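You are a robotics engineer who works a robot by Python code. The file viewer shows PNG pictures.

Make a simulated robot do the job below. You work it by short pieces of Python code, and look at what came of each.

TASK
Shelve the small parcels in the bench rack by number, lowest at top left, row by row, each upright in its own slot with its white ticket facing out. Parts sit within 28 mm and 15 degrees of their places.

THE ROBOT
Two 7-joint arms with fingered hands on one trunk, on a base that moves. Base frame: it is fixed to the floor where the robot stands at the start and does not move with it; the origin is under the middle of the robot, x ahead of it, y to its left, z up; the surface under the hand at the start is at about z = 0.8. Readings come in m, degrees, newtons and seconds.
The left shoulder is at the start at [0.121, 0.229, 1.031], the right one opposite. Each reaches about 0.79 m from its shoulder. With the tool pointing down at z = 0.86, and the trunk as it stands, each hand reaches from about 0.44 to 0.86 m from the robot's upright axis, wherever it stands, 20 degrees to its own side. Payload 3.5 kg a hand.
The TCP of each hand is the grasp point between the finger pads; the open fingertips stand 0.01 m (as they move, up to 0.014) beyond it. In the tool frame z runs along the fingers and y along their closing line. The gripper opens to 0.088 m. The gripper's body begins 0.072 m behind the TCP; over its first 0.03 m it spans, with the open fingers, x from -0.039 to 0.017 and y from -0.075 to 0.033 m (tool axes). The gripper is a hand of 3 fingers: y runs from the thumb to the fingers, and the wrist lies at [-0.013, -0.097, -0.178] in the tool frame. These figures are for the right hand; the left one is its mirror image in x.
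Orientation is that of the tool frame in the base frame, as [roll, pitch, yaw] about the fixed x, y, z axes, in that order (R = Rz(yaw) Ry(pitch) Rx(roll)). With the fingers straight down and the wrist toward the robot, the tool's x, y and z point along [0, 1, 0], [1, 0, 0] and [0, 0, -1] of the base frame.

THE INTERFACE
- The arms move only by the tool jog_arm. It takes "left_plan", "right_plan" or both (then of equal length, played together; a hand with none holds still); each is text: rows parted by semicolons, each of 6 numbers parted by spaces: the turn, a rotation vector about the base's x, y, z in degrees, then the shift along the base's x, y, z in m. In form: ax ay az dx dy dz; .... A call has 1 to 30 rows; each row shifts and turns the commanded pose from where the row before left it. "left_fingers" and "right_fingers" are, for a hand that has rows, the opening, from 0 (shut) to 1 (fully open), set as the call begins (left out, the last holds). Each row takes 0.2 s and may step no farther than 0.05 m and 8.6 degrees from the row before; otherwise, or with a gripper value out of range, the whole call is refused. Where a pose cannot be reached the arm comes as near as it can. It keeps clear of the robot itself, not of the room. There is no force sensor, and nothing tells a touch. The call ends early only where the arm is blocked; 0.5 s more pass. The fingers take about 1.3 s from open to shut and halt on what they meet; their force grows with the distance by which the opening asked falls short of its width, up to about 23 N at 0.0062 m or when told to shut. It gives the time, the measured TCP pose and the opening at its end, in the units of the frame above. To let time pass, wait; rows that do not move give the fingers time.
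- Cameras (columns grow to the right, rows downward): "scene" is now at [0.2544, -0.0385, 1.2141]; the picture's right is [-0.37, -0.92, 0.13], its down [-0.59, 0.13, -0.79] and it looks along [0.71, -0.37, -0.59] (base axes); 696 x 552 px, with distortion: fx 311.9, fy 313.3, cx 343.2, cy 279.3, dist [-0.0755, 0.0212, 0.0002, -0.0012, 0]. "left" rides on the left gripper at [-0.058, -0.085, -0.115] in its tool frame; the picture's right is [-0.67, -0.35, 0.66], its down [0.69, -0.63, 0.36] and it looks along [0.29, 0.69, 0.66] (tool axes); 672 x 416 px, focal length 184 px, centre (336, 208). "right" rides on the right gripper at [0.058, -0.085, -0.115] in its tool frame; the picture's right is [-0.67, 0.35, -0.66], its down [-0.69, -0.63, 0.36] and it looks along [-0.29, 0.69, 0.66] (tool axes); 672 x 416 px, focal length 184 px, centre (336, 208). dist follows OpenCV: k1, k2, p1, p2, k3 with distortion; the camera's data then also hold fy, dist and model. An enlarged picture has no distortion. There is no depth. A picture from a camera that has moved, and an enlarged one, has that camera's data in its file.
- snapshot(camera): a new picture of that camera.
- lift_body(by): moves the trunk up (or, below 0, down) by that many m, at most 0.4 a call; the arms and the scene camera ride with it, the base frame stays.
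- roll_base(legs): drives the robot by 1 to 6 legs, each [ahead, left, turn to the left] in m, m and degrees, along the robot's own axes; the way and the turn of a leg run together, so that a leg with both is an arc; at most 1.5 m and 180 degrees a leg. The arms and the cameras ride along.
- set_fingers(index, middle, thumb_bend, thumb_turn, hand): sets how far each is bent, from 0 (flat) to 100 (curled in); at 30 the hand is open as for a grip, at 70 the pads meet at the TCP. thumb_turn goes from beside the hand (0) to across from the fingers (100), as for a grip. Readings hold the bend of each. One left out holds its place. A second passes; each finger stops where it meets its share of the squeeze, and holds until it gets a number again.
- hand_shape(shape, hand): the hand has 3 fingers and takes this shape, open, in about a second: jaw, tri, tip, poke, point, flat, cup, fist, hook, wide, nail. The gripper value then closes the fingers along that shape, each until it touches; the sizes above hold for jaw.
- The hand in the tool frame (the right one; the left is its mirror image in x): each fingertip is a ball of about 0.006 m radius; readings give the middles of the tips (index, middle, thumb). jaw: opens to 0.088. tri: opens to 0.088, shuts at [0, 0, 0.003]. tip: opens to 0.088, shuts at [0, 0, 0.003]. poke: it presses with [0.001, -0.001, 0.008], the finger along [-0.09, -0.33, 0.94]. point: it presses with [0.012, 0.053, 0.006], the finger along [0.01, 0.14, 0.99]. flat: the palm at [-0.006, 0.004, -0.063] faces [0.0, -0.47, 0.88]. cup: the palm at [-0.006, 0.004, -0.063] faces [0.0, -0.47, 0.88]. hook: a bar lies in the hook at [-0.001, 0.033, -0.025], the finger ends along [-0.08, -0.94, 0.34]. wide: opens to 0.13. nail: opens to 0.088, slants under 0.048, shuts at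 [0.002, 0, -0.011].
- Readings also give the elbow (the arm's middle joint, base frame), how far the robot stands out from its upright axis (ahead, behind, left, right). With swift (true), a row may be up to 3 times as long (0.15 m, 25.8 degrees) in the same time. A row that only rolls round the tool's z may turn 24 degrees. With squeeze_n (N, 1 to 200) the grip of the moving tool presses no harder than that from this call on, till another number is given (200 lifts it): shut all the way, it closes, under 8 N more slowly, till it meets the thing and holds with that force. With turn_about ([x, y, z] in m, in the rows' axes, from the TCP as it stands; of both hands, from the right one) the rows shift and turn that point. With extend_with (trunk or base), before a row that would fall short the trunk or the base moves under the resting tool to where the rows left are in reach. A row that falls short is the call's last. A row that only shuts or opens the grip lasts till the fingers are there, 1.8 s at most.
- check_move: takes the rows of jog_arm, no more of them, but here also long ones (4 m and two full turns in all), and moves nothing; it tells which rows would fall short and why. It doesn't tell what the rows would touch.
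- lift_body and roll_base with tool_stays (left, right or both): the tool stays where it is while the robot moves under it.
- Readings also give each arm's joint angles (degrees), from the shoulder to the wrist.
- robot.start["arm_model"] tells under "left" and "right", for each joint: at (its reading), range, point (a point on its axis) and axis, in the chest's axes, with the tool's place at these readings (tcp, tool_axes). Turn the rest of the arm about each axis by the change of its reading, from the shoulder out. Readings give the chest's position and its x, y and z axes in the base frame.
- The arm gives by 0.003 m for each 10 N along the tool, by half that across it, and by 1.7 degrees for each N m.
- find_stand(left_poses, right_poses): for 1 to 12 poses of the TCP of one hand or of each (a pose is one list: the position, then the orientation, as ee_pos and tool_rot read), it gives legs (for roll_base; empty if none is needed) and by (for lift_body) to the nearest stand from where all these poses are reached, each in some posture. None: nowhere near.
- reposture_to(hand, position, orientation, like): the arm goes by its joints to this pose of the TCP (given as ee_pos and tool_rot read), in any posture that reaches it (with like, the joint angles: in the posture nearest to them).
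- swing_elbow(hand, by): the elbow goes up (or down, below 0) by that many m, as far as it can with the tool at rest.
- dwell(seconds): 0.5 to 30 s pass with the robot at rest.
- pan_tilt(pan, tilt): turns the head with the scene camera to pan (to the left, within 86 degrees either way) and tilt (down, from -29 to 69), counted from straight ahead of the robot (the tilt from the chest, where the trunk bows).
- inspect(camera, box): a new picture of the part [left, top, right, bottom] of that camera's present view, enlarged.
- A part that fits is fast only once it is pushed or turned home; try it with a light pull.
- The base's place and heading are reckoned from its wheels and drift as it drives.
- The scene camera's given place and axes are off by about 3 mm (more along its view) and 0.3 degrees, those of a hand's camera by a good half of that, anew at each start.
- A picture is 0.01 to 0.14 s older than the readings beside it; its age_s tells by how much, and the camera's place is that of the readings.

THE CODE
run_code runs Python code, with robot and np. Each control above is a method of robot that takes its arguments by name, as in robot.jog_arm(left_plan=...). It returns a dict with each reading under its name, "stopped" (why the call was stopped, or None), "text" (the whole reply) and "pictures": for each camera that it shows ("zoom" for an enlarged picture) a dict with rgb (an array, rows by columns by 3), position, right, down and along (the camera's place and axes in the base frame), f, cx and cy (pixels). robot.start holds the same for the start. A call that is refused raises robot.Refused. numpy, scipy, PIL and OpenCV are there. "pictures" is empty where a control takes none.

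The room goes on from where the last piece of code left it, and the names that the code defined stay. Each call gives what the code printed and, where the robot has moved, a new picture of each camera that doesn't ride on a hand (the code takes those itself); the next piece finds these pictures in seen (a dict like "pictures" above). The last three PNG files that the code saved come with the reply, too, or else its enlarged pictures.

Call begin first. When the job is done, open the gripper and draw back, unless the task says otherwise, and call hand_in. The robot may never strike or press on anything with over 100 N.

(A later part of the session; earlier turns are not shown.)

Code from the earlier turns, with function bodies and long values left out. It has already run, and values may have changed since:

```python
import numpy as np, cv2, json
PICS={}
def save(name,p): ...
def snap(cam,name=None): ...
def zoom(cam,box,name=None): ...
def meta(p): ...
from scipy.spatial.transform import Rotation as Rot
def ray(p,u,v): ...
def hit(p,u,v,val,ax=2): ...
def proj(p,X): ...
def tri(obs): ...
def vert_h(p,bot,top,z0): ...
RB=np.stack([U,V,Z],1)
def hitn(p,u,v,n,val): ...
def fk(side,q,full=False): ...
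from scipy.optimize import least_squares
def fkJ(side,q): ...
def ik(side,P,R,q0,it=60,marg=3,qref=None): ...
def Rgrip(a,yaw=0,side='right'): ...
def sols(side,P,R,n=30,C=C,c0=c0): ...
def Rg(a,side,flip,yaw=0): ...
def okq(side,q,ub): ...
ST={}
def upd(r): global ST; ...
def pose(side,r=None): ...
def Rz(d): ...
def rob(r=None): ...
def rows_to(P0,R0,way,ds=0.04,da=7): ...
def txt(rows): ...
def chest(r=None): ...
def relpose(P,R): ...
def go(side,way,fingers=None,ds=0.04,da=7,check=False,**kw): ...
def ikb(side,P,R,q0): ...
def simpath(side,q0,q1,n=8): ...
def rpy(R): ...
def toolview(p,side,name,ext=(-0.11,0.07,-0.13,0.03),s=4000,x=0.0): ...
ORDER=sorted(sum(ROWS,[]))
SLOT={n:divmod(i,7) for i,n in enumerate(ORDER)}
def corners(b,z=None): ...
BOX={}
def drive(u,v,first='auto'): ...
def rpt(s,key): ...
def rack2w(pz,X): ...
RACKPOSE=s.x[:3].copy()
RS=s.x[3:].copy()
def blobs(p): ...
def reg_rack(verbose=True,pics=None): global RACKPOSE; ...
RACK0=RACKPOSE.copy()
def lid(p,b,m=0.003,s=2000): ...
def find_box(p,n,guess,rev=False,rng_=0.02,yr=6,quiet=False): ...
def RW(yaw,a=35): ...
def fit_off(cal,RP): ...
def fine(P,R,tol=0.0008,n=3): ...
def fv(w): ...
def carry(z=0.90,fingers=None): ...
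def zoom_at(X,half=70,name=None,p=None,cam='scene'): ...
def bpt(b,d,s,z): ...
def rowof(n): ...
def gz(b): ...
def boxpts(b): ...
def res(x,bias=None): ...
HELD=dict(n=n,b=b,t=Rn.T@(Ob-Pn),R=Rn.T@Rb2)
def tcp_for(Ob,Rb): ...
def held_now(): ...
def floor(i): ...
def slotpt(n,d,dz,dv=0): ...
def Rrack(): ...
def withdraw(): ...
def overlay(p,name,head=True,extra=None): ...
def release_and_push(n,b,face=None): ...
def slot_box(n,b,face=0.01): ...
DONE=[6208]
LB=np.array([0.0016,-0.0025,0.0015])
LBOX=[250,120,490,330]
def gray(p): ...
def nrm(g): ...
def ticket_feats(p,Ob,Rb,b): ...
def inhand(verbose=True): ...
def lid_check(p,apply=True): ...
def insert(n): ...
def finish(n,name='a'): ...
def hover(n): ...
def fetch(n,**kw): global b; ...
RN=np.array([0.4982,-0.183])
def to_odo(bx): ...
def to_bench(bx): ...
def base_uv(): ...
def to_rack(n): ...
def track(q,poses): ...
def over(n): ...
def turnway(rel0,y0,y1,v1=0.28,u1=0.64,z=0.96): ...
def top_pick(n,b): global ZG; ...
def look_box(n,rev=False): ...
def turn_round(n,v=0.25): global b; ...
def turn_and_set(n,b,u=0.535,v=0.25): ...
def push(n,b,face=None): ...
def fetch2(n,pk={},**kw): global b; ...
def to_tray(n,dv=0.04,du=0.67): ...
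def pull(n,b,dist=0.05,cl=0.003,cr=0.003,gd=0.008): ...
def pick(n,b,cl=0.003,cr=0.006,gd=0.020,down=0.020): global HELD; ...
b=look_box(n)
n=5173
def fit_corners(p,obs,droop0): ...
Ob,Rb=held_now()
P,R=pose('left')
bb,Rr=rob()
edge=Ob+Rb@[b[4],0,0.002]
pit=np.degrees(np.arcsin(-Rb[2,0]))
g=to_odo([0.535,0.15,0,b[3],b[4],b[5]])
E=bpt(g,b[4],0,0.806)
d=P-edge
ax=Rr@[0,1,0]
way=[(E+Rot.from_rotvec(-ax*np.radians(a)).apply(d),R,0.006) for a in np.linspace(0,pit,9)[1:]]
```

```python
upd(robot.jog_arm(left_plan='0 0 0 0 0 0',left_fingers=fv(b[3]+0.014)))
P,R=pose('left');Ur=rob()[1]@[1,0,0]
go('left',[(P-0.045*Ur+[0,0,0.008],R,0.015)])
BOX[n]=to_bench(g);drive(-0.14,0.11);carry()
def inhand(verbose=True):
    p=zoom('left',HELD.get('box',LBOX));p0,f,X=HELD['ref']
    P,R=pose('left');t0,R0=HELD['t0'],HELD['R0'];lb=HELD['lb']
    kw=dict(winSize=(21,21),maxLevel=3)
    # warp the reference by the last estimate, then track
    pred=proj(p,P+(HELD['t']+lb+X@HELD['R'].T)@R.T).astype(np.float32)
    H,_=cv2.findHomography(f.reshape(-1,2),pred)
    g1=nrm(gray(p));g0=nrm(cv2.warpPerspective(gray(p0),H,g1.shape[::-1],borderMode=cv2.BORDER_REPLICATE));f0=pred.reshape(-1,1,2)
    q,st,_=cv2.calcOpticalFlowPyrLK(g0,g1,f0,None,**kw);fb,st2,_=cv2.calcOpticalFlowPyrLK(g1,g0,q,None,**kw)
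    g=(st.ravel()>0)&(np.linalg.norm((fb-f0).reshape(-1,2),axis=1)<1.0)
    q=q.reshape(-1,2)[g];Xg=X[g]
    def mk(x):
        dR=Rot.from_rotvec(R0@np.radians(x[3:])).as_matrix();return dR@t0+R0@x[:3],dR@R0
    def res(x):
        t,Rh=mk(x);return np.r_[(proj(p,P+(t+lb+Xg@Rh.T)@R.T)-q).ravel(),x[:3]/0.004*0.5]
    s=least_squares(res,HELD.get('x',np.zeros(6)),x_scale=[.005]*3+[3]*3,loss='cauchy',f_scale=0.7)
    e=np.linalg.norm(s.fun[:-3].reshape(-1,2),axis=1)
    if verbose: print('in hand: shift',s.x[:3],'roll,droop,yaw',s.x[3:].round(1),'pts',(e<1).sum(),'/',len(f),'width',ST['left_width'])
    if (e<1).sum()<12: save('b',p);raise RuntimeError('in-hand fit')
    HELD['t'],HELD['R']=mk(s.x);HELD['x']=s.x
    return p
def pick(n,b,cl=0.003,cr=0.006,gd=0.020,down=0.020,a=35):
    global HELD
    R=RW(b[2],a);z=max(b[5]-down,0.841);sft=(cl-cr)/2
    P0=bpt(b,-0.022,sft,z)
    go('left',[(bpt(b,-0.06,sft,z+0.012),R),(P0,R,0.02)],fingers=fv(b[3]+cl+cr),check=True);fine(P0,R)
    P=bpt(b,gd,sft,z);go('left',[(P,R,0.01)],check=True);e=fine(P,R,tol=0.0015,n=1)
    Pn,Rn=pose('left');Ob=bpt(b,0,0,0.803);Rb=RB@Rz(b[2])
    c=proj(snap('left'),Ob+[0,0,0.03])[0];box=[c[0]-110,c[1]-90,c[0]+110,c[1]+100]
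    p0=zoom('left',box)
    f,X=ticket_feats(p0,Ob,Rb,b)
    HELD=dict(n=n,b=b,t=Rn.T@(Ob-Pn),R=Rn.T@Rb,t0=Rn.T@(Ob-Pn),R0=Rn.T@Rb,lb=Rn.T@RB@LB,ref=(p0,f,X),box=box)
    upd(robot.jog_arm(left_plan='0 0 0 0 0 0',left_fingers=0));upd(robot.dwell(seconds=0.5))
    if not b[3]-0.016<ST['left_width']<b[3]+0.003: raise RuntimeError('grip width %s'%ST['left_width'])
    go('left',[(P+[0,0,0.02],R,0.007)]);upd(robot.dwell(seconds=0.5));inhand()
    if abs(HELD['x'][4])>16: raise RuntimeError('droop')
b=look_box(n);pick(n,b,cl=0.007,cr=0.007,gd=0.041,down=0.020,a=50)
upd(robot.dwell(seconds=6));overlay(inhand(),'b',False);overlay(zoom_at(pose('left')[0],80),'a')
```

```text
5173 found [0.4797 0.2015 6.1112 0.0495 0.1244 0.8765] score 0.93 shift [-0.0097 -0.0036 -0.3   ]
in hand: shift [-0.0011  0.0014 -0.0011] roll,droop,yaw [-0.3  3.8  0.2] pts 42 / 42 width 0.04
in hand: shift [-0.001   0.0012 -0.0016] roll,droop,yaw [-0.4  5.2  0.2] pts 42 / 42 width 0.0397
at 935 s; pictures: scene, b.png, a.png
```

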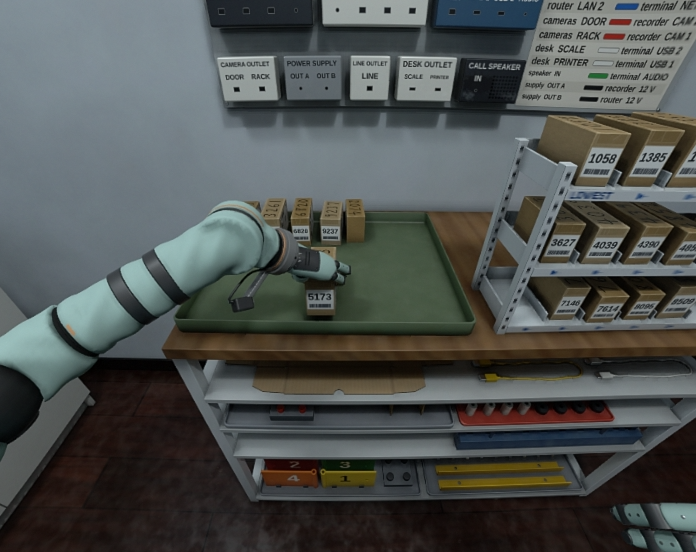

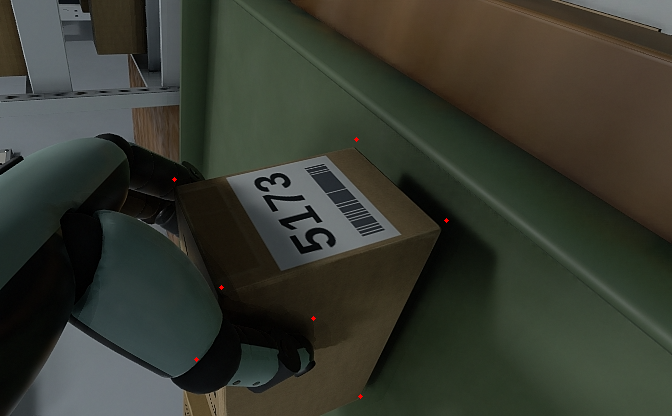

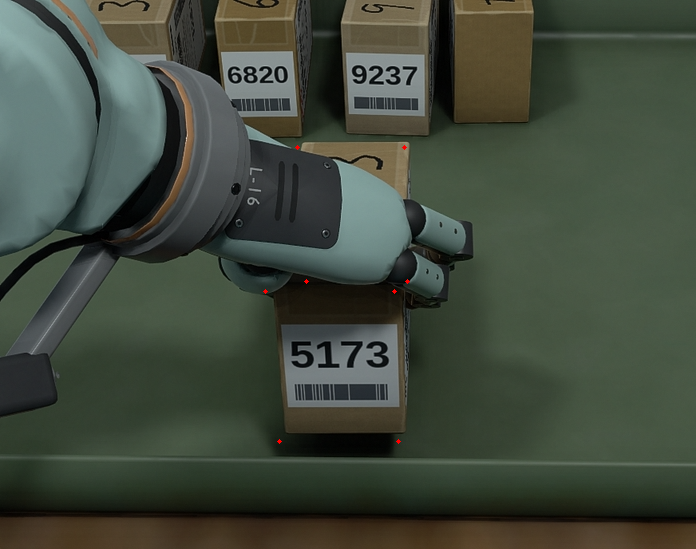

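```python
def insert(n,dt=None,dv=0.0):
    b=HELD['b'];gd=-(HELD['R'].T@HELD['t'])[0];i,j=SLOT[n]
    if dt is None: dt=-0.016 if j in (0,6) else -0.009
    dface=dt-gd;HELD['dface']=dface;HELD['gd']=gd
    if b[4]/2+dface<0.012: raise RuntimeError('too far out')
    w1=tcp_for(slotpt(n,-b[4]-0.012,0.013,dv),Rrack());w2=tcp_for(slotpt(n,dface,0.011,dv),Rrack());w3=tcp_for(slotpt(n,dface,0.0005,dv),Rrack())
    go('left',[w1+(0.01,),w2+(0.015,)],check=True);e=w2[0]-pose('left')[0]
    if np.linalg.norm(e)>0.006: raise RuntimeError('insert off %s'%e)
    fine(*w2,tol=0.0015,n=1)
    go('left',[w3+(0.004,)]);e=(pose('left')[0]-w3[0])@RB
    print('set down: gd %.4f miss'%gd,e,'width',ST['left_width'])
    if e[2]>0.0045: raise RuntimeError('high')
def release_and_push(n,b,face=None,dv=0.0):
    upd(robot.jog_arm(left_plan='0 0 0 0 0 0',left_fingers=fv(b[3]+0.010)))
    P,R=pose('left');Ur=Rrack()@[1,0,0]
    go('left',[(P-(HELD['gd']+0.028)*Ur,R,0.015)])
    face=float(np.clip((RS[6]-b[4])/2-0.003,0.002,0.011))
    Rq=RW(RACKPOSE[2]-5,20)
    P0=slotpt(n,HELD['dface']-0.032,0.036,dv)
    go('left',[(P0,Rq,0.02)],fingers=fv(0.016),check=True);upd(robot.dwell(seconds=0.8));fine(P0,Rq,tol=0.0012,n=1)
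    P1=slotpt(n,face-0.0105,0.036,dv/2)
    go('left',[(P1,Rq,0.008)],check=True);e=pose('left')[0]-P1
    go('left',[(slotpt(n,-0.07,0.036),Rq,0.025)])
    print('pushed; miss',e@RB)
def finish(n,name='a',dt=None,dv=0.0):
    b=HELD['b'];insert(n,dt,dv);release_and_push(n,b,dv=dv)
    go('left',[relpose([0.52,0.10,0.90],Rg(35,'left',1))] if SLOT[n][0]>0 else [relpose([0.54,0.06,1.08],Rg(30,'left',1)),relpose([0.52,0.10,0.90],Rg(35,'left',1))],check=True)
    zoom_at(slotpt(n,0.02,0.03),110,name);DONE.append(n)
def withdraw():
    Ob,Rb=held_now();bb,Rr=rob()
    up=Ob.copy();up[2]=max(Ob[2],0.86)
    rel=Rr.T@(up-bb);rel[0]=min(rel[0],0.56)
    go('left',[tcp_for(up,Rr)+(0.015,),tcp_for(bb+Rr@rel,Rr)+(0.025,)],check=True)
    inhand()
    if HELD['x'][4]>14: raise RuntimeError('slipping')
    drive(-0.16,base_uv()[1])
    bb,Rr=rob();z=max(floor(SLOT[HELD['n']][0])+0.012,0.86)
    go('left',[tcp_for(bb+Rr@[0.50,0.04,z],Rr)+(0.02,)],check=True)
withdraw();hover(n);overlay(inhand(),'b',False)
```

```text
in hand: shift [-0.0013 -0.      0.0008] roll,droop,yaw [-0.5  6.   0.2] pts 39 / 42 width 0.0397
rack [ 0.4871 -0.1216  6.8789] n 10 rms 0.13 shift [-0.0029  0.0083  0.4676]
in hand: shift [-0.001   0.0007  0.0003] roll,droop,yaw [ 0.5  7.1 -0.4] pts 41 / 42 width 0.0387
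lid check: along -0.0015 side 0.0000 score 0.17
in hand: shift [-0.002   0.0006 -0.0007] roll,droop,yaw [-0.   7.9  0.2] pts 39 / 42 width 0.0388
at 948 s; pictures: scene, h.png, b.png
```

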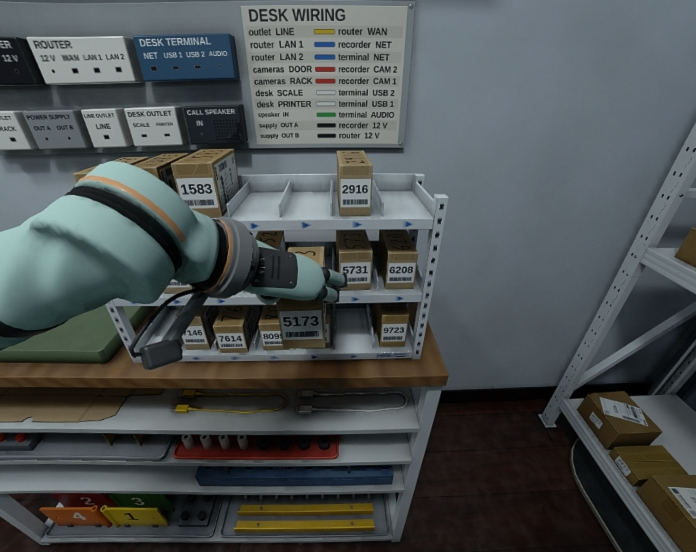

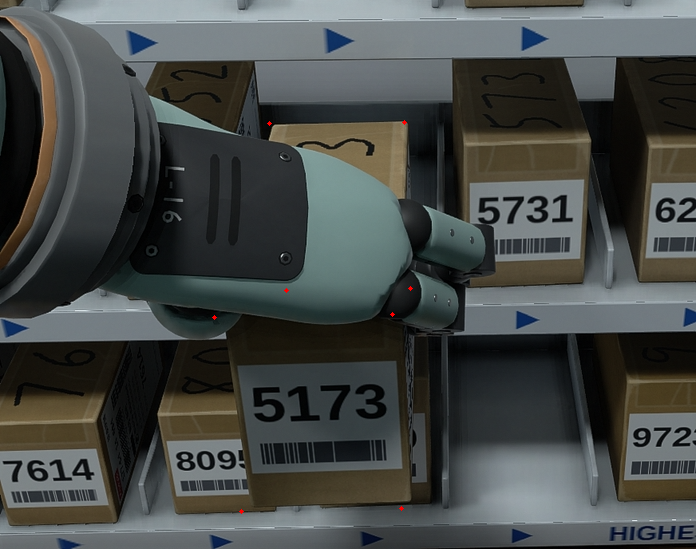

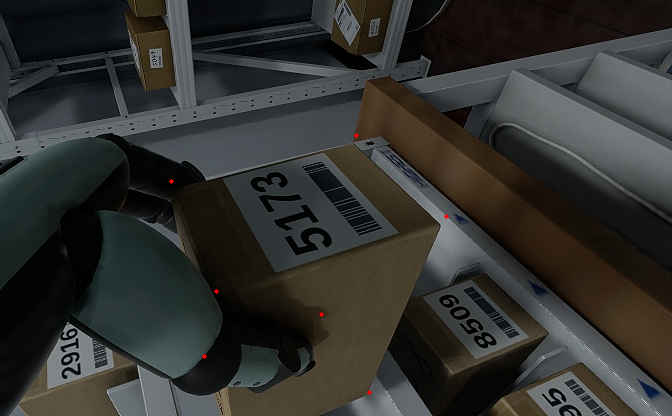

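```python
HELD['t']=HELD['t']+HELD['R']@[0,-0.001,0]
finish(n,dt=-0.005)
n=9237;fetch2(n,pk=dict(cl=0.003,cr=0.002,gd=0.007,dist=0.06),cl=0.006,cr=0.006,gd=0.027,down=0.022,a=42)
```

```text
set down: gd 0.0418 miss [0.0007 0.0001 0.0004] width 0.0388
pushed; miss [-0.001  -0.0018  0.0008]
9237 found [0.7421 0.2252 3.4897 0.0482 0.103  0.8781] score 0.94 shift [-0.0014 -0.0011  0.3   ]
pinch 0.0435
9237 found [0.6808 0.2195 3.4897 0.0482 0.103  0.8781] score 0.91 shift [-0.0014 -0.0021  0.    ]
in hand: shift [-0.0006 -0.0008  0.0009] roll,droop,yaw [0.3 3.5 0.1] pts 40 / 40 width 0.0384
in hand: shift [-0.0001 -0.0003  0.0013] roll,droop,yaw [0.1 4.6 0.3] pts 40 / 40 width 0.0384
rack [ 0.4878 -0.1156  7.3872] n 18 rms 0.24 shift [0.0007 0.006  0.5083]
in hand: shift [-0.     -0.0004  0.0025] roll,droop,yaw [-0.1  7.5  0.5] pts 40 / 40 width 0.0372
lid check: along -0.0025 side 0.0005 score 0.87
at 1002 s; pictures: scene, a.png, b.png, h.png
```

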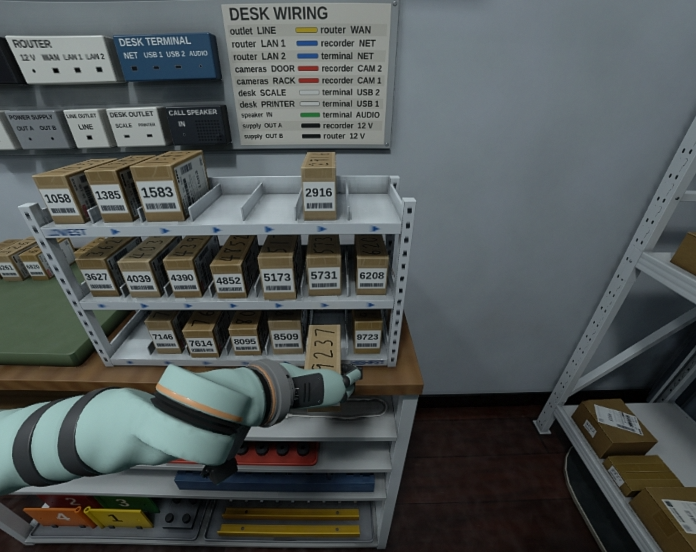

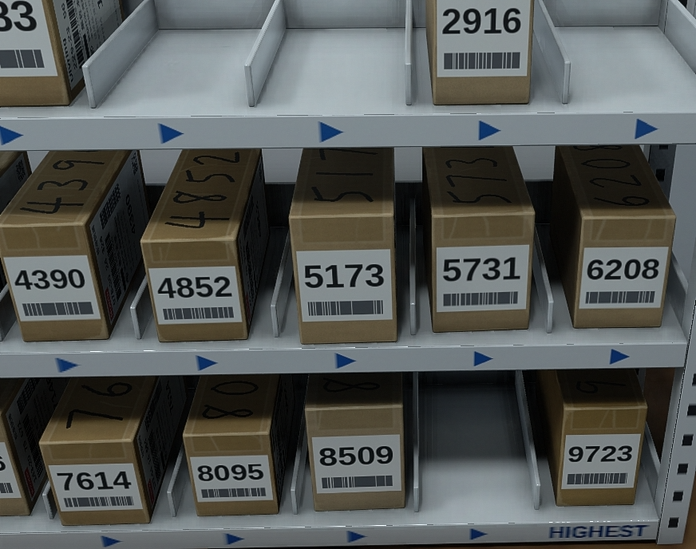

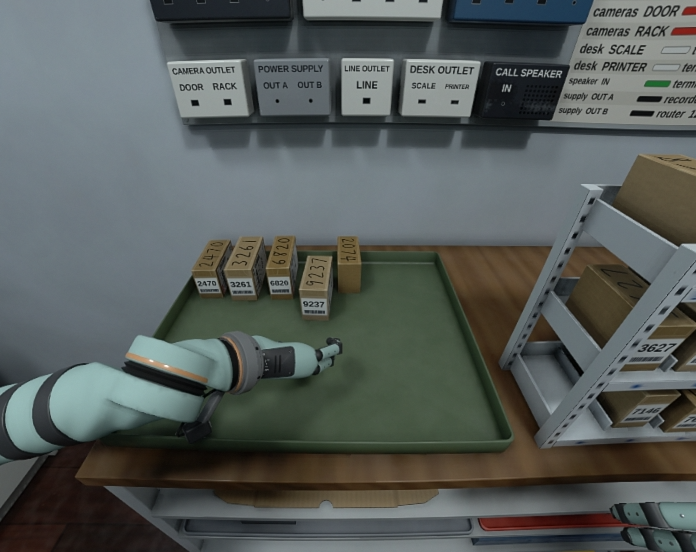

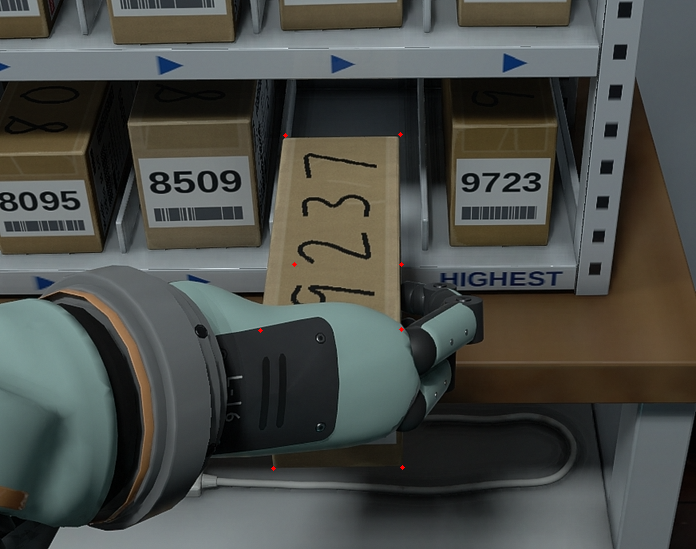

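```python
finish(n,dt=-0.005)
n=6820;fetch2(n,pk=dict(cl=0.002,cr=0.005,gd=0.008,dist=0.075),cl=0.006,cr=0.006,gd=0.033,down=0.021,a=46)
```

```text
set down: gd 0.0275 miss [-0.0003  0.0012  0.002 ] width 0.0376
pushed; miss [-0.0015 -0.0001 -0.0015]
6820 found [0.7356 0.3047 8.3669 0.0442 0.1193 0.8784] score 0.95 shift [ 0.0009 -0.0029  0.3   ]
pinch 0.039
6820 found [0.658  0.2928 8.6669 0.0442 0.1193 0.8784] score 0.95 shift [-0.0034 -0.001   0.3   ]
in hand: shift [-0.0015  0.003   0.0017] roll,droop,yaw [-0.4  1.5  0.3] pts 41 / 41 width 0.0348
in hand: shift [-0.0012  0.0004  0.0014] roll,droop,yaw [0.6 2.3 0. ] pts 41 / 41 width 0.0342
rack [ 0.494  -0.1173  7.6455] n 18 rms 0.17 shift [ 0.0062 -0.0016  0.2583]
in hand: shift [0.0004 0.0012 0.0026] roll,droop,yaw [0.2 3.7 0.4] pts 39 / 41 width 0.0338
lid check: along -0.0060 side -0.0015 score 0.89
at 1056 s; pictures: scene, a.png, b.png, h.png
```

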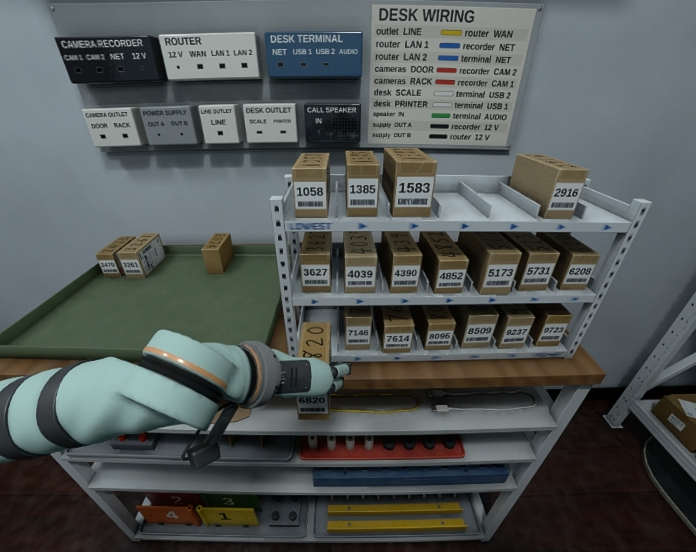

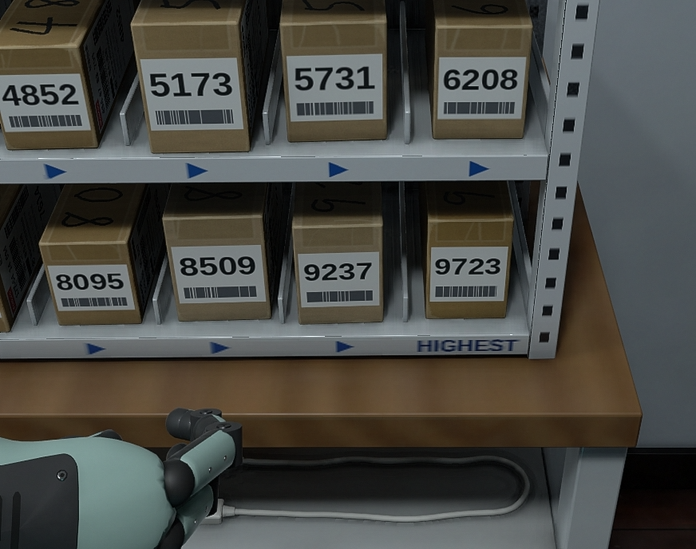

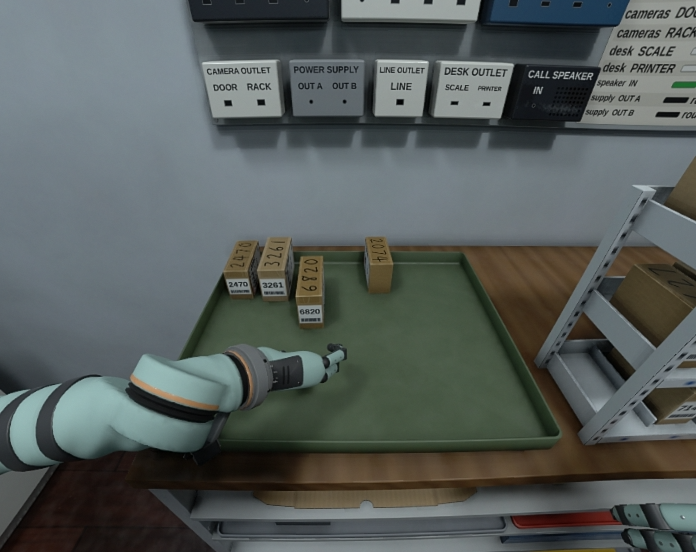

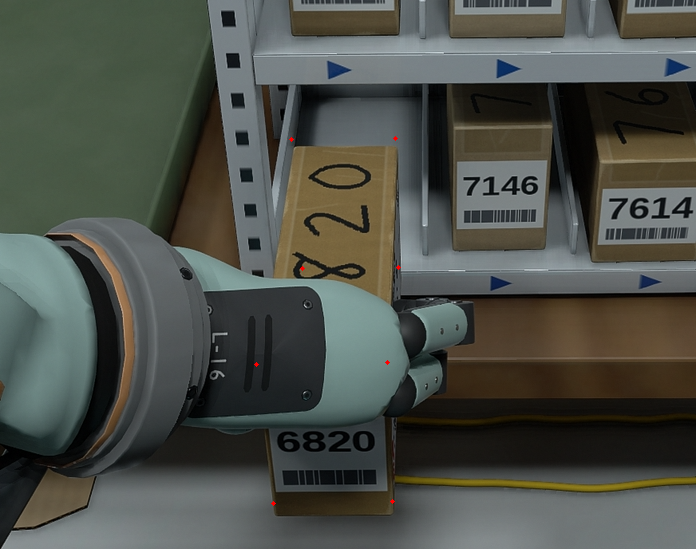

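```python
overlay(zoom('left',[HELD['box'][0]-10,HELD['box'][1],HELD['box'][2]+10,HELD['box'][3]+30]),'b',False)
PICS['b']=zoom('left',[HELD['box'][0]-10,HELD['box'][1],HELD['box'][2]+10,HELD['box'][3]+30])
print(-(HELD['R'].T@HELD['t']))
```

```text
[0.0326 0.0002 0.0529]
at 1056 s; pictures: b.png
```

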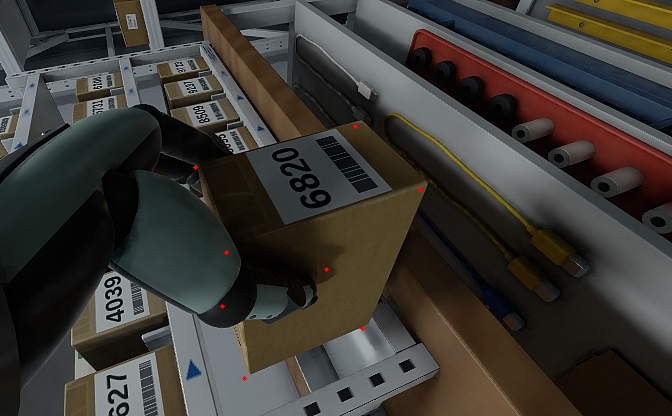

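```python
HELD['t']=HELD['t']+HELD['R']@[0,0.0005,-0.0035]
finish(n,dt=-0.012,dv=-0.002)
n=3261;fetch2(n,pk=dict(cl=0.002,cr=0.005,gd=0.008,dist=0.07),cl=0.006,cr=0.006,gd=0.037,down=0.020,a=48)
```

```text
set down: gd 0.0326 miss [-0.0026  0.0008 -0.0002] width 0.0336
pushed; miss [-0.0002  0.0018 -0.0018]
3261 found [0.7248 0.3803 8.5443 0.0508 0.1199 0.8804] score 0.95 shift [0.0006 0.0026 0.    ]
pinch 0.0459
3261 found [0.6531 0.3696 9.1443 0.0508 0.1199 0.8804] score 0.94 shift [-0.0025 -0.0004  0.6   ]
in hand: shift [-0.0014 -0.0012  0.0001] roll,droop,yaw [0.2 2.7 0.3] pts 47 / 47 width 0.0405
in hand: shift [0.0001 0.0009 0.0007] roll,droop,yaw [0.1 3.7 0.4] pts 47 / 47 width 0.0405
rack [ 0.4884 -0.1034  8.0513] n 17 rms 0.27 shift [-0.0055  0.0139  0.4058]
in hand: shift [ 0.0006 -0.0016  0.0029] roll,droop,yaw [-0.4  5.2  0.3] pts 46 / 47 width 0.0393
at 1113 s; pictures: scene, a.png, b.png, h.png
```

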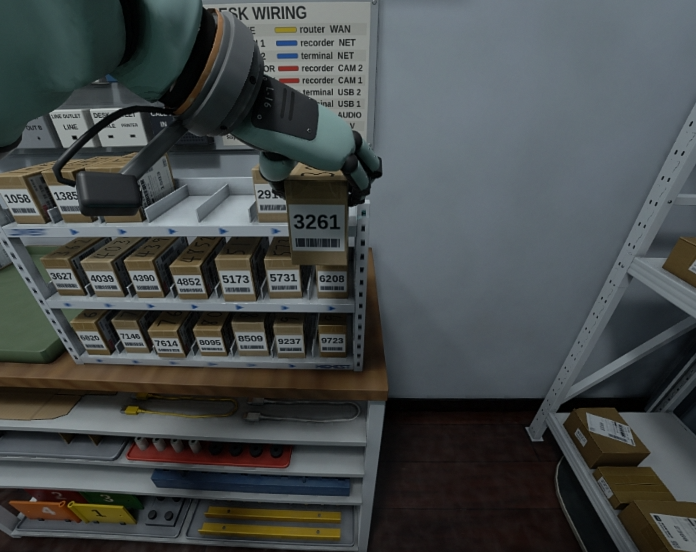

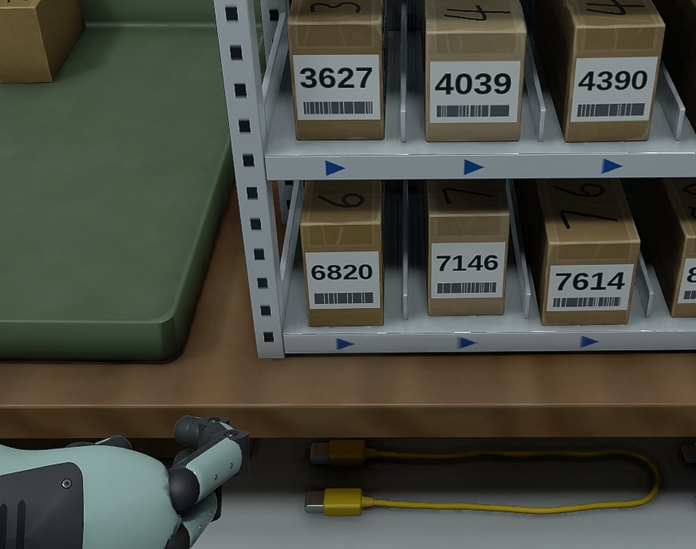

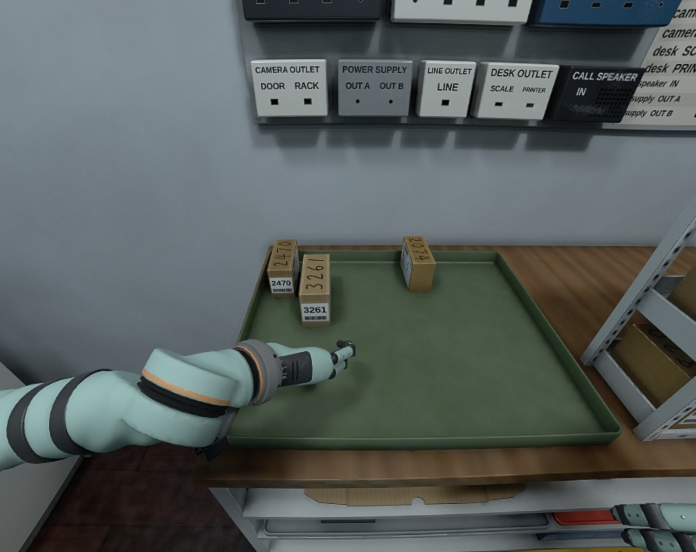

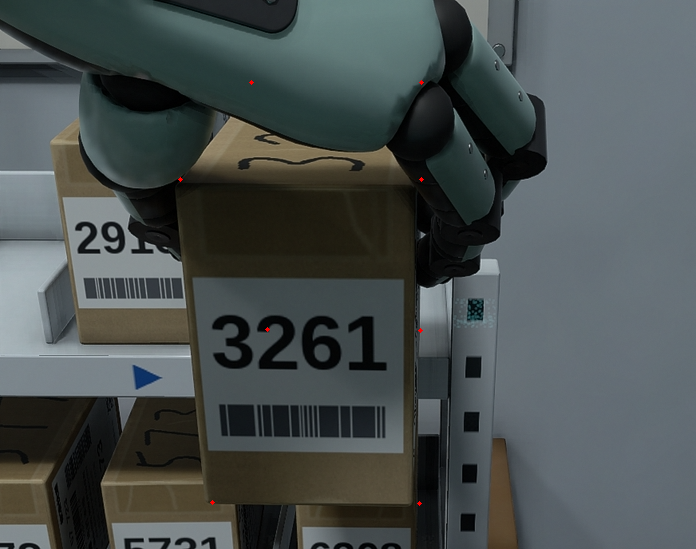

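```python
finish(n,dt=-0.006)
n=2470;fetch2(n,pk=dict(cl=0.005,cr=0.005,gd=0.012,dist=0.07),cl=0.006,cr=0.006,gd=0.031,down=0.020,a=45)
```

```text
set down: gd 0.0359 miss [ 0.001  -0.0006  0.0011] width 0.0396
pushed; miss [-0.0025 -0.0014  0.0002]
2470 found [0.7066 0.4572 9.535  0.0467 0.1115 0.872 ] score 0.95 shift [-0.0089 -0.0075  0.3   ]
pinch 0.0416
2470 found [0.6341 0.4485 8.935  0.0467 0.1115 0.872 ] score 0.94 shift [-0.0035  0.003  -0.6   ]
in hand: shift [-0.0018 -0.      0.0012] roll,droop,yaw [-0.   3.3 -0.3] pts 46 / 46 width 0.0372
in hand: shift [-0.0001  0.001   0.0019] roll,droop,yaw [ 0.1  4.5 -0.6] pts 46 / 46 width 0.0371
rack [ 0.4825 -0.1035  8.835 ] n 18 rms 0.22 shift [-0.006  -0.0001  0.7837]
in hand: shift [-0.0012  0.0002  0.0006] roll,droop,yaw [-0.3  6.6  0.2] pts 36 / 46 width 0.0359
at 1171 s; pictures: scene, a.png, b.png, h.png
```

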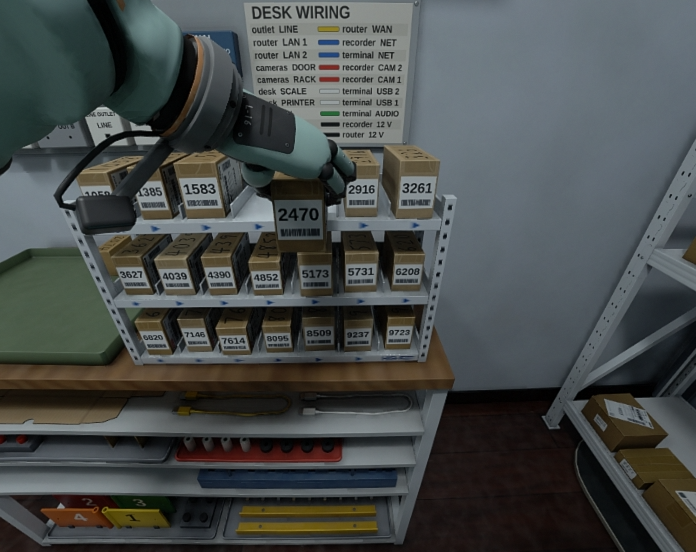

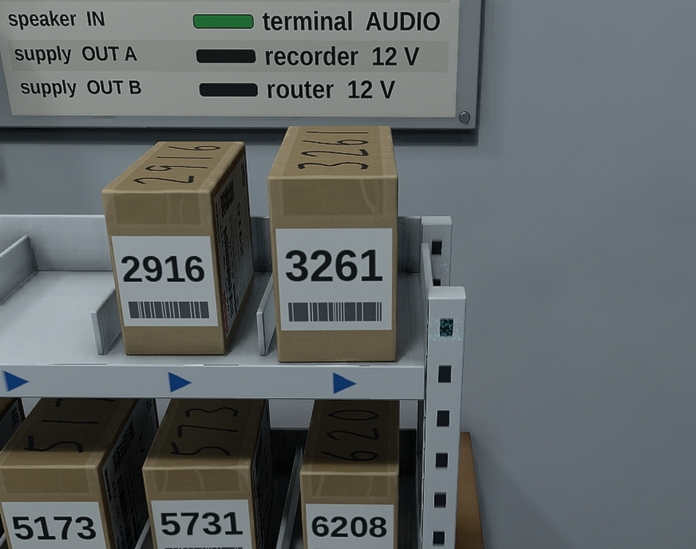

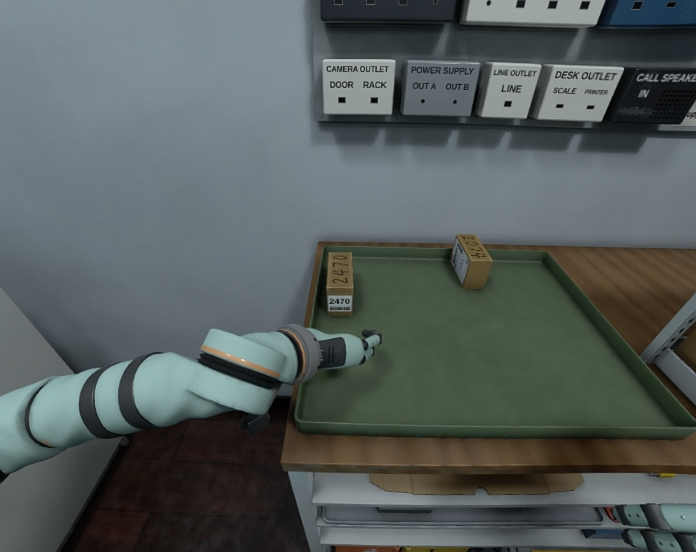

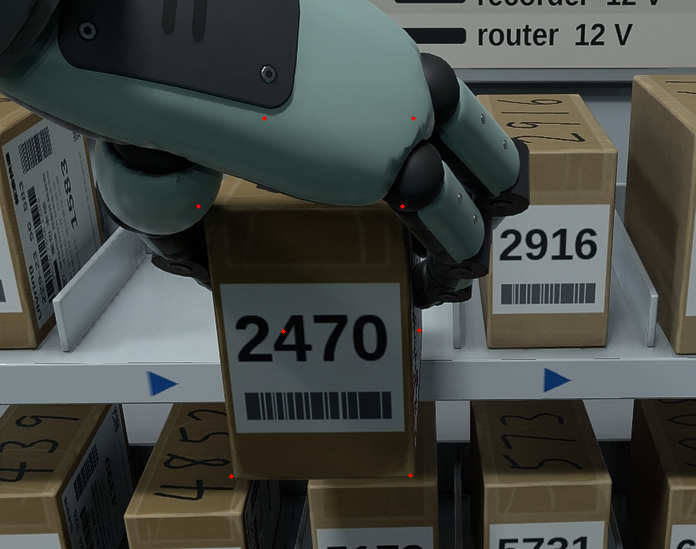

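```python
finish(n,dt=-0.006)
n=2074
for k in range(2):
    carry(); upd(robot.pan_tilt(pan=0,tilt=18))
    to_tray(n,du=0.73);b=look_box(n);pull(n,b,dist=0.09,cl=0.006,cr=0.006,gd=0.014)
turn_round(n)
upd(robot.pan_tilt(pan=0,tilt=12));reg_rack()
fetch(n,cl=0.007,cr=0.007,gd=0.027,a=42)
```

```text
set down: gd 0.0315 miss [0.0006 0.001  0.0001] width 0.0359
pushed; miss [-0.0003 -0.0007 -0.0001]
2074 found [0.7528 0.1938 9.5361 0.044  0.1037 0.8764] score 0.94 shift [ 0.0017 -0.0012  0.    ]
pinch 0.0399
2074 found [0.661  0.1789 8.6361 0.044  0.1037 0.8764] score 0.94 shift [-0.003 -0.    -0.9  ]
pinch 0.0387
2074 found [0.5721 0.1685 8.3361 0.044  0.1037 0.8764] score 0.88 shift [ 0.     0.003 -0.3  ]
lifted 0.0327
start yaw -0.30000000000000343
turned 0.0329 [136.2, 55.0, -113.1, 72.7, 140.5, -129.2, 168.7]
down [-0.0006 -0.0007  0.0026]
rack [ 0.4842 -0.109   9.1234] n 16 rms 0.37 shift [ 0.0017 -0.0055  0.2884]
2074 found [0.4409 0.3232 4.7234 0.044  0.1037 0.8764] score 0.85 shift [-0.001   0.0004 -2.4   ]
in hand: shift [-0.0011  0.     -0.0001] roll,droop,yaw [0.1 3.7 0.5] pts 22 / 26 width 0.0352
in hand: shift [-0.0017  0.0013  0.0012] roll,droop,yaw [ 1.   3.7 -0.3] pts 21 / 26 width 0.0347
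rack [ 0.4831 -0.1019  9.3016] n 18 rms 0.12 shift [-0.0011  0.0072  0.1783]
in hand: shift [-0.0002  0.0006 -0.0002] roll,droop,yaw [ 0.4  4.7 -0. ] pts 21 / 26 width 0.0341
at 1287 s; pictures: scene, a.png, b.png, h.png
```

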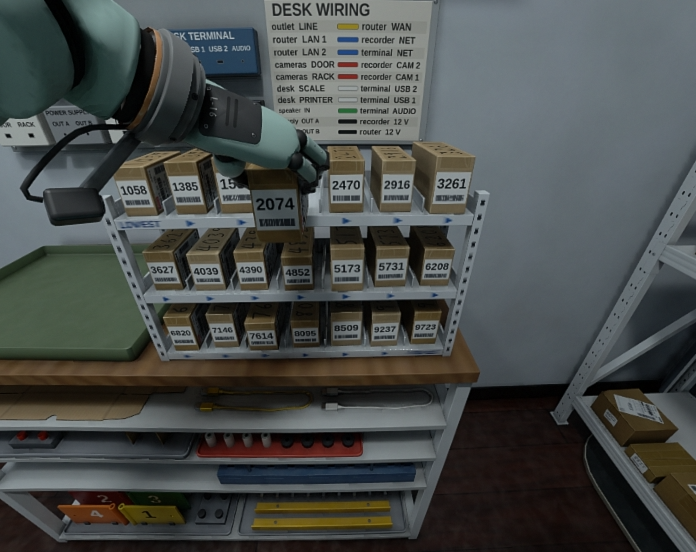

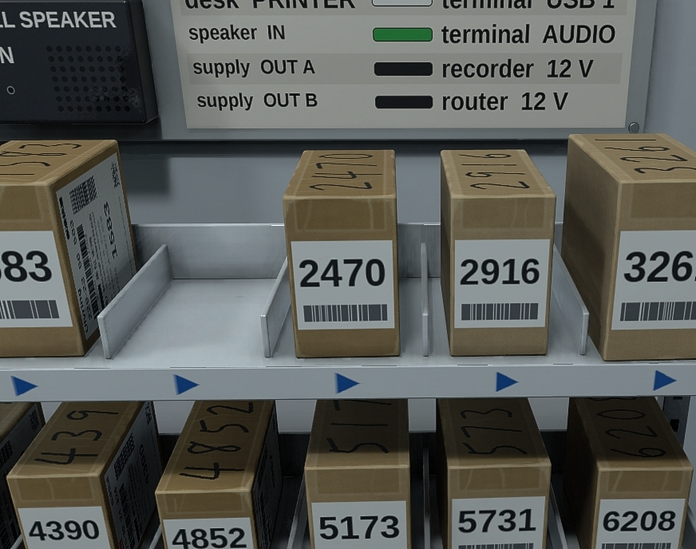

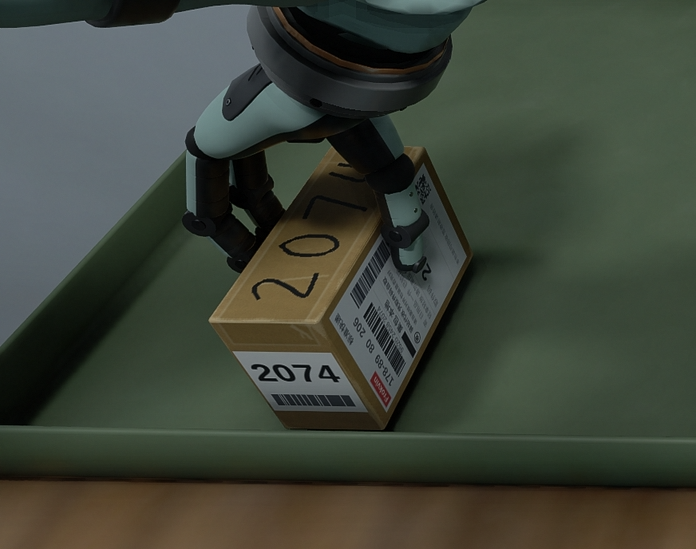

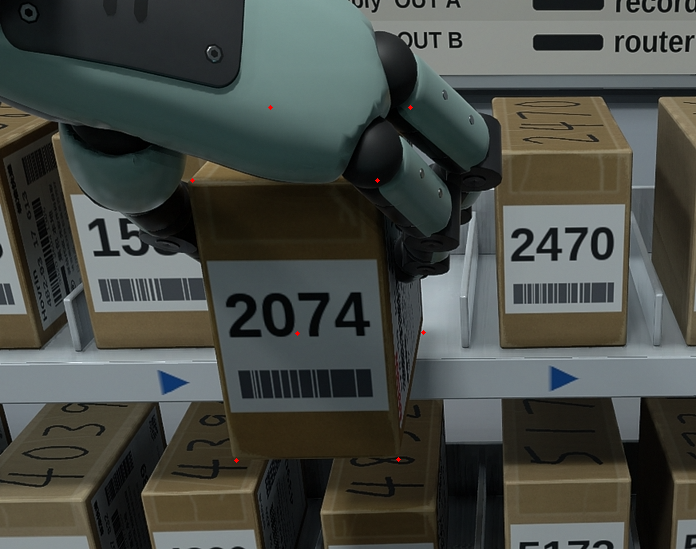

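```python
finish(n,dt=-0.007)
go('left',[relpose([0.50,0.22,0.90],Rg(45,'left',1))],fingers=1.0,check=True)
upd(robot.dwell(seconds=2))
reg_rack()
p=snap('scene');c=proj(p,rack2w(RACKPOSE,[[0,0.03,1.17],[0,-0.27,0.79],[0,-0.23,1.17],[0,-0.54,0.79]]))
zoom('scene',[c[0,0]-10,c[0,1]-5,c[1,0]+5,c[1,1]+5],'fa');zoom('scene',[c[2,0]-5,c[2,1]-5,c[3,0]+50,c[3,1]+5],'fb')
print(sorted(DONE)==ORDER,len(DONE),base_uv())
```

```text
set down: gd 0.0259 miss [-0.001  -0.0006 -0.0001] width 0.0341
pushed; miss [ 0.0008  0.0003 -0.0015]
rack [ 0.4832 -0.1019  9.3071] n 19 rms 0.11 shift [ 0.0001 -0.      0.0055]
True 21 [-0.1756 -0.4819 -1.6783]
at 1306 s; pictures: scene, a.png, fa.png, fb.png
```

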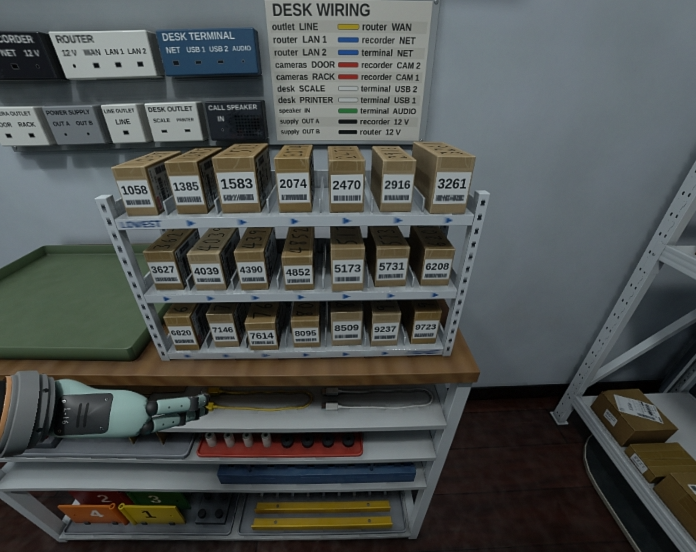

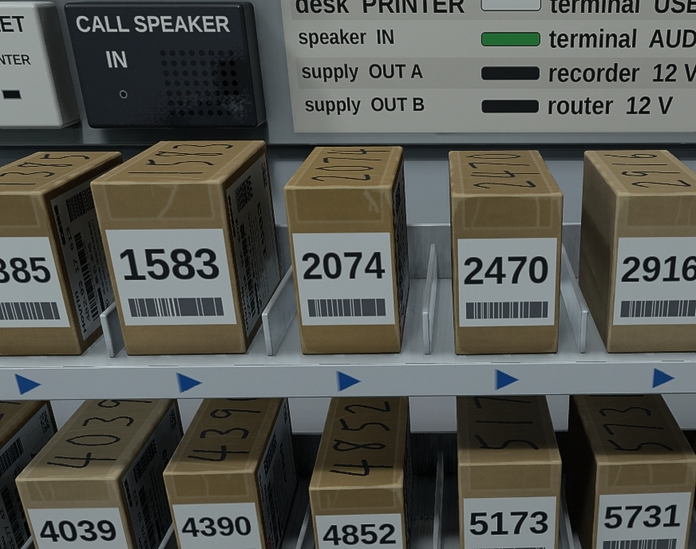

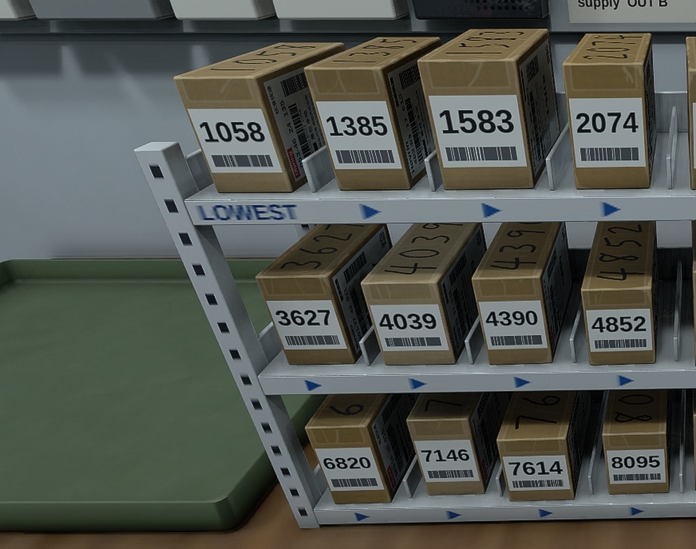

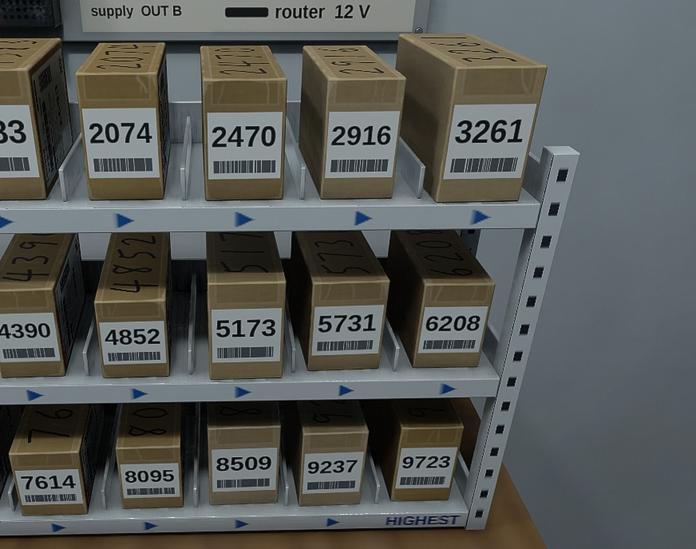

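```python
M={'fa':{1058:[(218,192),(292,192)],1385:[(339,190),(410,190)],1583:[(443,190),(535,189)],2074:[(579,190),(649,188)],3627:[(287,364),(354,363)],4039:[(384,364),(456,364)],4390:[(491,364),(553,363)],4852:[(589,365),(655,364)],6820:[(330,503),(388,502)],7146:[(425,495),(483,494)],7614:[(509,501),(573,499)],8095:[(608,494),(668,492)]},
'fb':{2470:[(208,201),(284,200)],2916:[(324,199),(391,199)],3261:[(439,202),(520,201)],5173:[(212,378),(281,377)],5731:[(309,371),(378,370)],6208:[(417,368),(481,367)],8509:[(208,504),(277,504)],9237:[(302,505),(363,504)],9723:[(391,501),(449,499)]}}
o=rack2w(RACKPOSE,[0,0,0])[0]
for n_ in ORDER:
    k='fa' if n_ in M['fa'] else 'fb';i,j=SLOT[n_]
    X=np.array([(hit(PICS[k],*c,floor(i))-o)@Rrack() for c in M[k][n_]]);m=X.mean(0);d=X[0]-X[1]
    print(n_,(i,j),'face in %.0f mm, centre off depth %.0f side %.0f mm, yaw %.0f'%(m[0]*1e3,(m[0]+BOX[n_][4]/2-RS[6]/2)*1e3,(m[1]+RS[0]/7*(j+.5))*1e3,np.degrees(np.arctan2(-d[0],d[1]))))
print('tray corner now',to_bench(hit(PICS['fa'],222,532,0.8)@RB)[:2],'at first',hit(PICS['ka'],170,525,0.8)@RB-[0,RACK0[1]-RN[1],0])
upd(robot.roll_base(legs=[[-0.08,0.2,0]]));print(ST['left_width'],ST['right_width'])
```

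```text
1058 (0, 0) face in 12 mm, centre off depth -0 side 1 mm, yaw -2
1385 (0, 1) face in 14 mm, centre off depth -2 side 1 mm, yaw -2
1583 (0, 2) face in 13 mm, centre off depth 1 side 3 mm, yaw 0
2074 (0, 3) face in 12 mm, centre off depth -4 side -2 mm, yaw 3
2470 (0, 4) face in 9 mm, centre off depth -3 side -2 mm, yaw 1
2916 (0, 5) face in 10 mm, centre off depth -2 side 2 mm, yaw -2
3261 (0, 6) face in 3 mm, centre off depth -4 side 0 mm, yaw 0
3627 (1, 0) face in 14 mm, centre off depth -4 side -0 mm, yaw 0
4039 (1, 1) face in 11 mm, centre off depth -0 side 1 mm, yaw -2
4390 (1, 2) face in 10 mm, centre off depth 1 side 1 mm, yaw 0
4852 (1, 3) face in 7 mm, centre off depth -2 side 2 mm, yaw 0
5173 (1, 4) face in 5 mm, centre off depth -1 side -3 mm, yaw -0
5731 (1, 5) face in 12 mm, centre off depth -4 side -0 mm, yaw -0
6208 (1, 6) face in 14 mm, centre off depth -1 side -4 mm, yaw 0
6820 (2, 0) face in 6 mm, centre off depth -2 side 3 mm, yaw -0
7146 (2, 1) face in 13 mm, centre off depth -2 side 3 mm, yaw -0
7614 (2, 2) face in 5 mm, centre off depth -2 side 4 mm, yaw 1
8095 (2, 3) face in 11 mm, centre off depth -3 side -1 mm, yaw 1
8509 (2, 4) face in 13 mm, centre off depth 2 side -1 mm, yaw -2
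9237 (2, 5) face in 10 mm, centre off depth -6 side -1 mm, yaw -0
9723 (2, 6) face in 14 mm, centre off depth 2 side -0 mm, yaw 1
tray corner now [ 0.495 -0.108] at first [ 0.4961 -0.1125  0.8   ]
0.0798 0.0875
at 1310 s; pictures: scene
```

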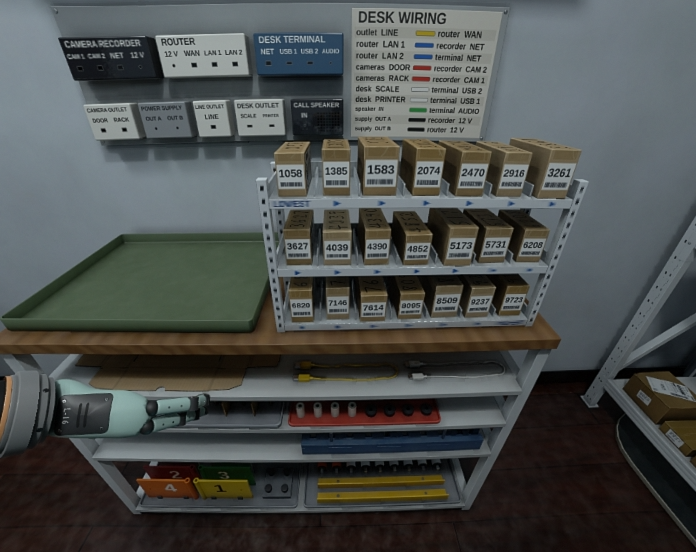

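Request:
hand_in()

```text
Handed in.
```

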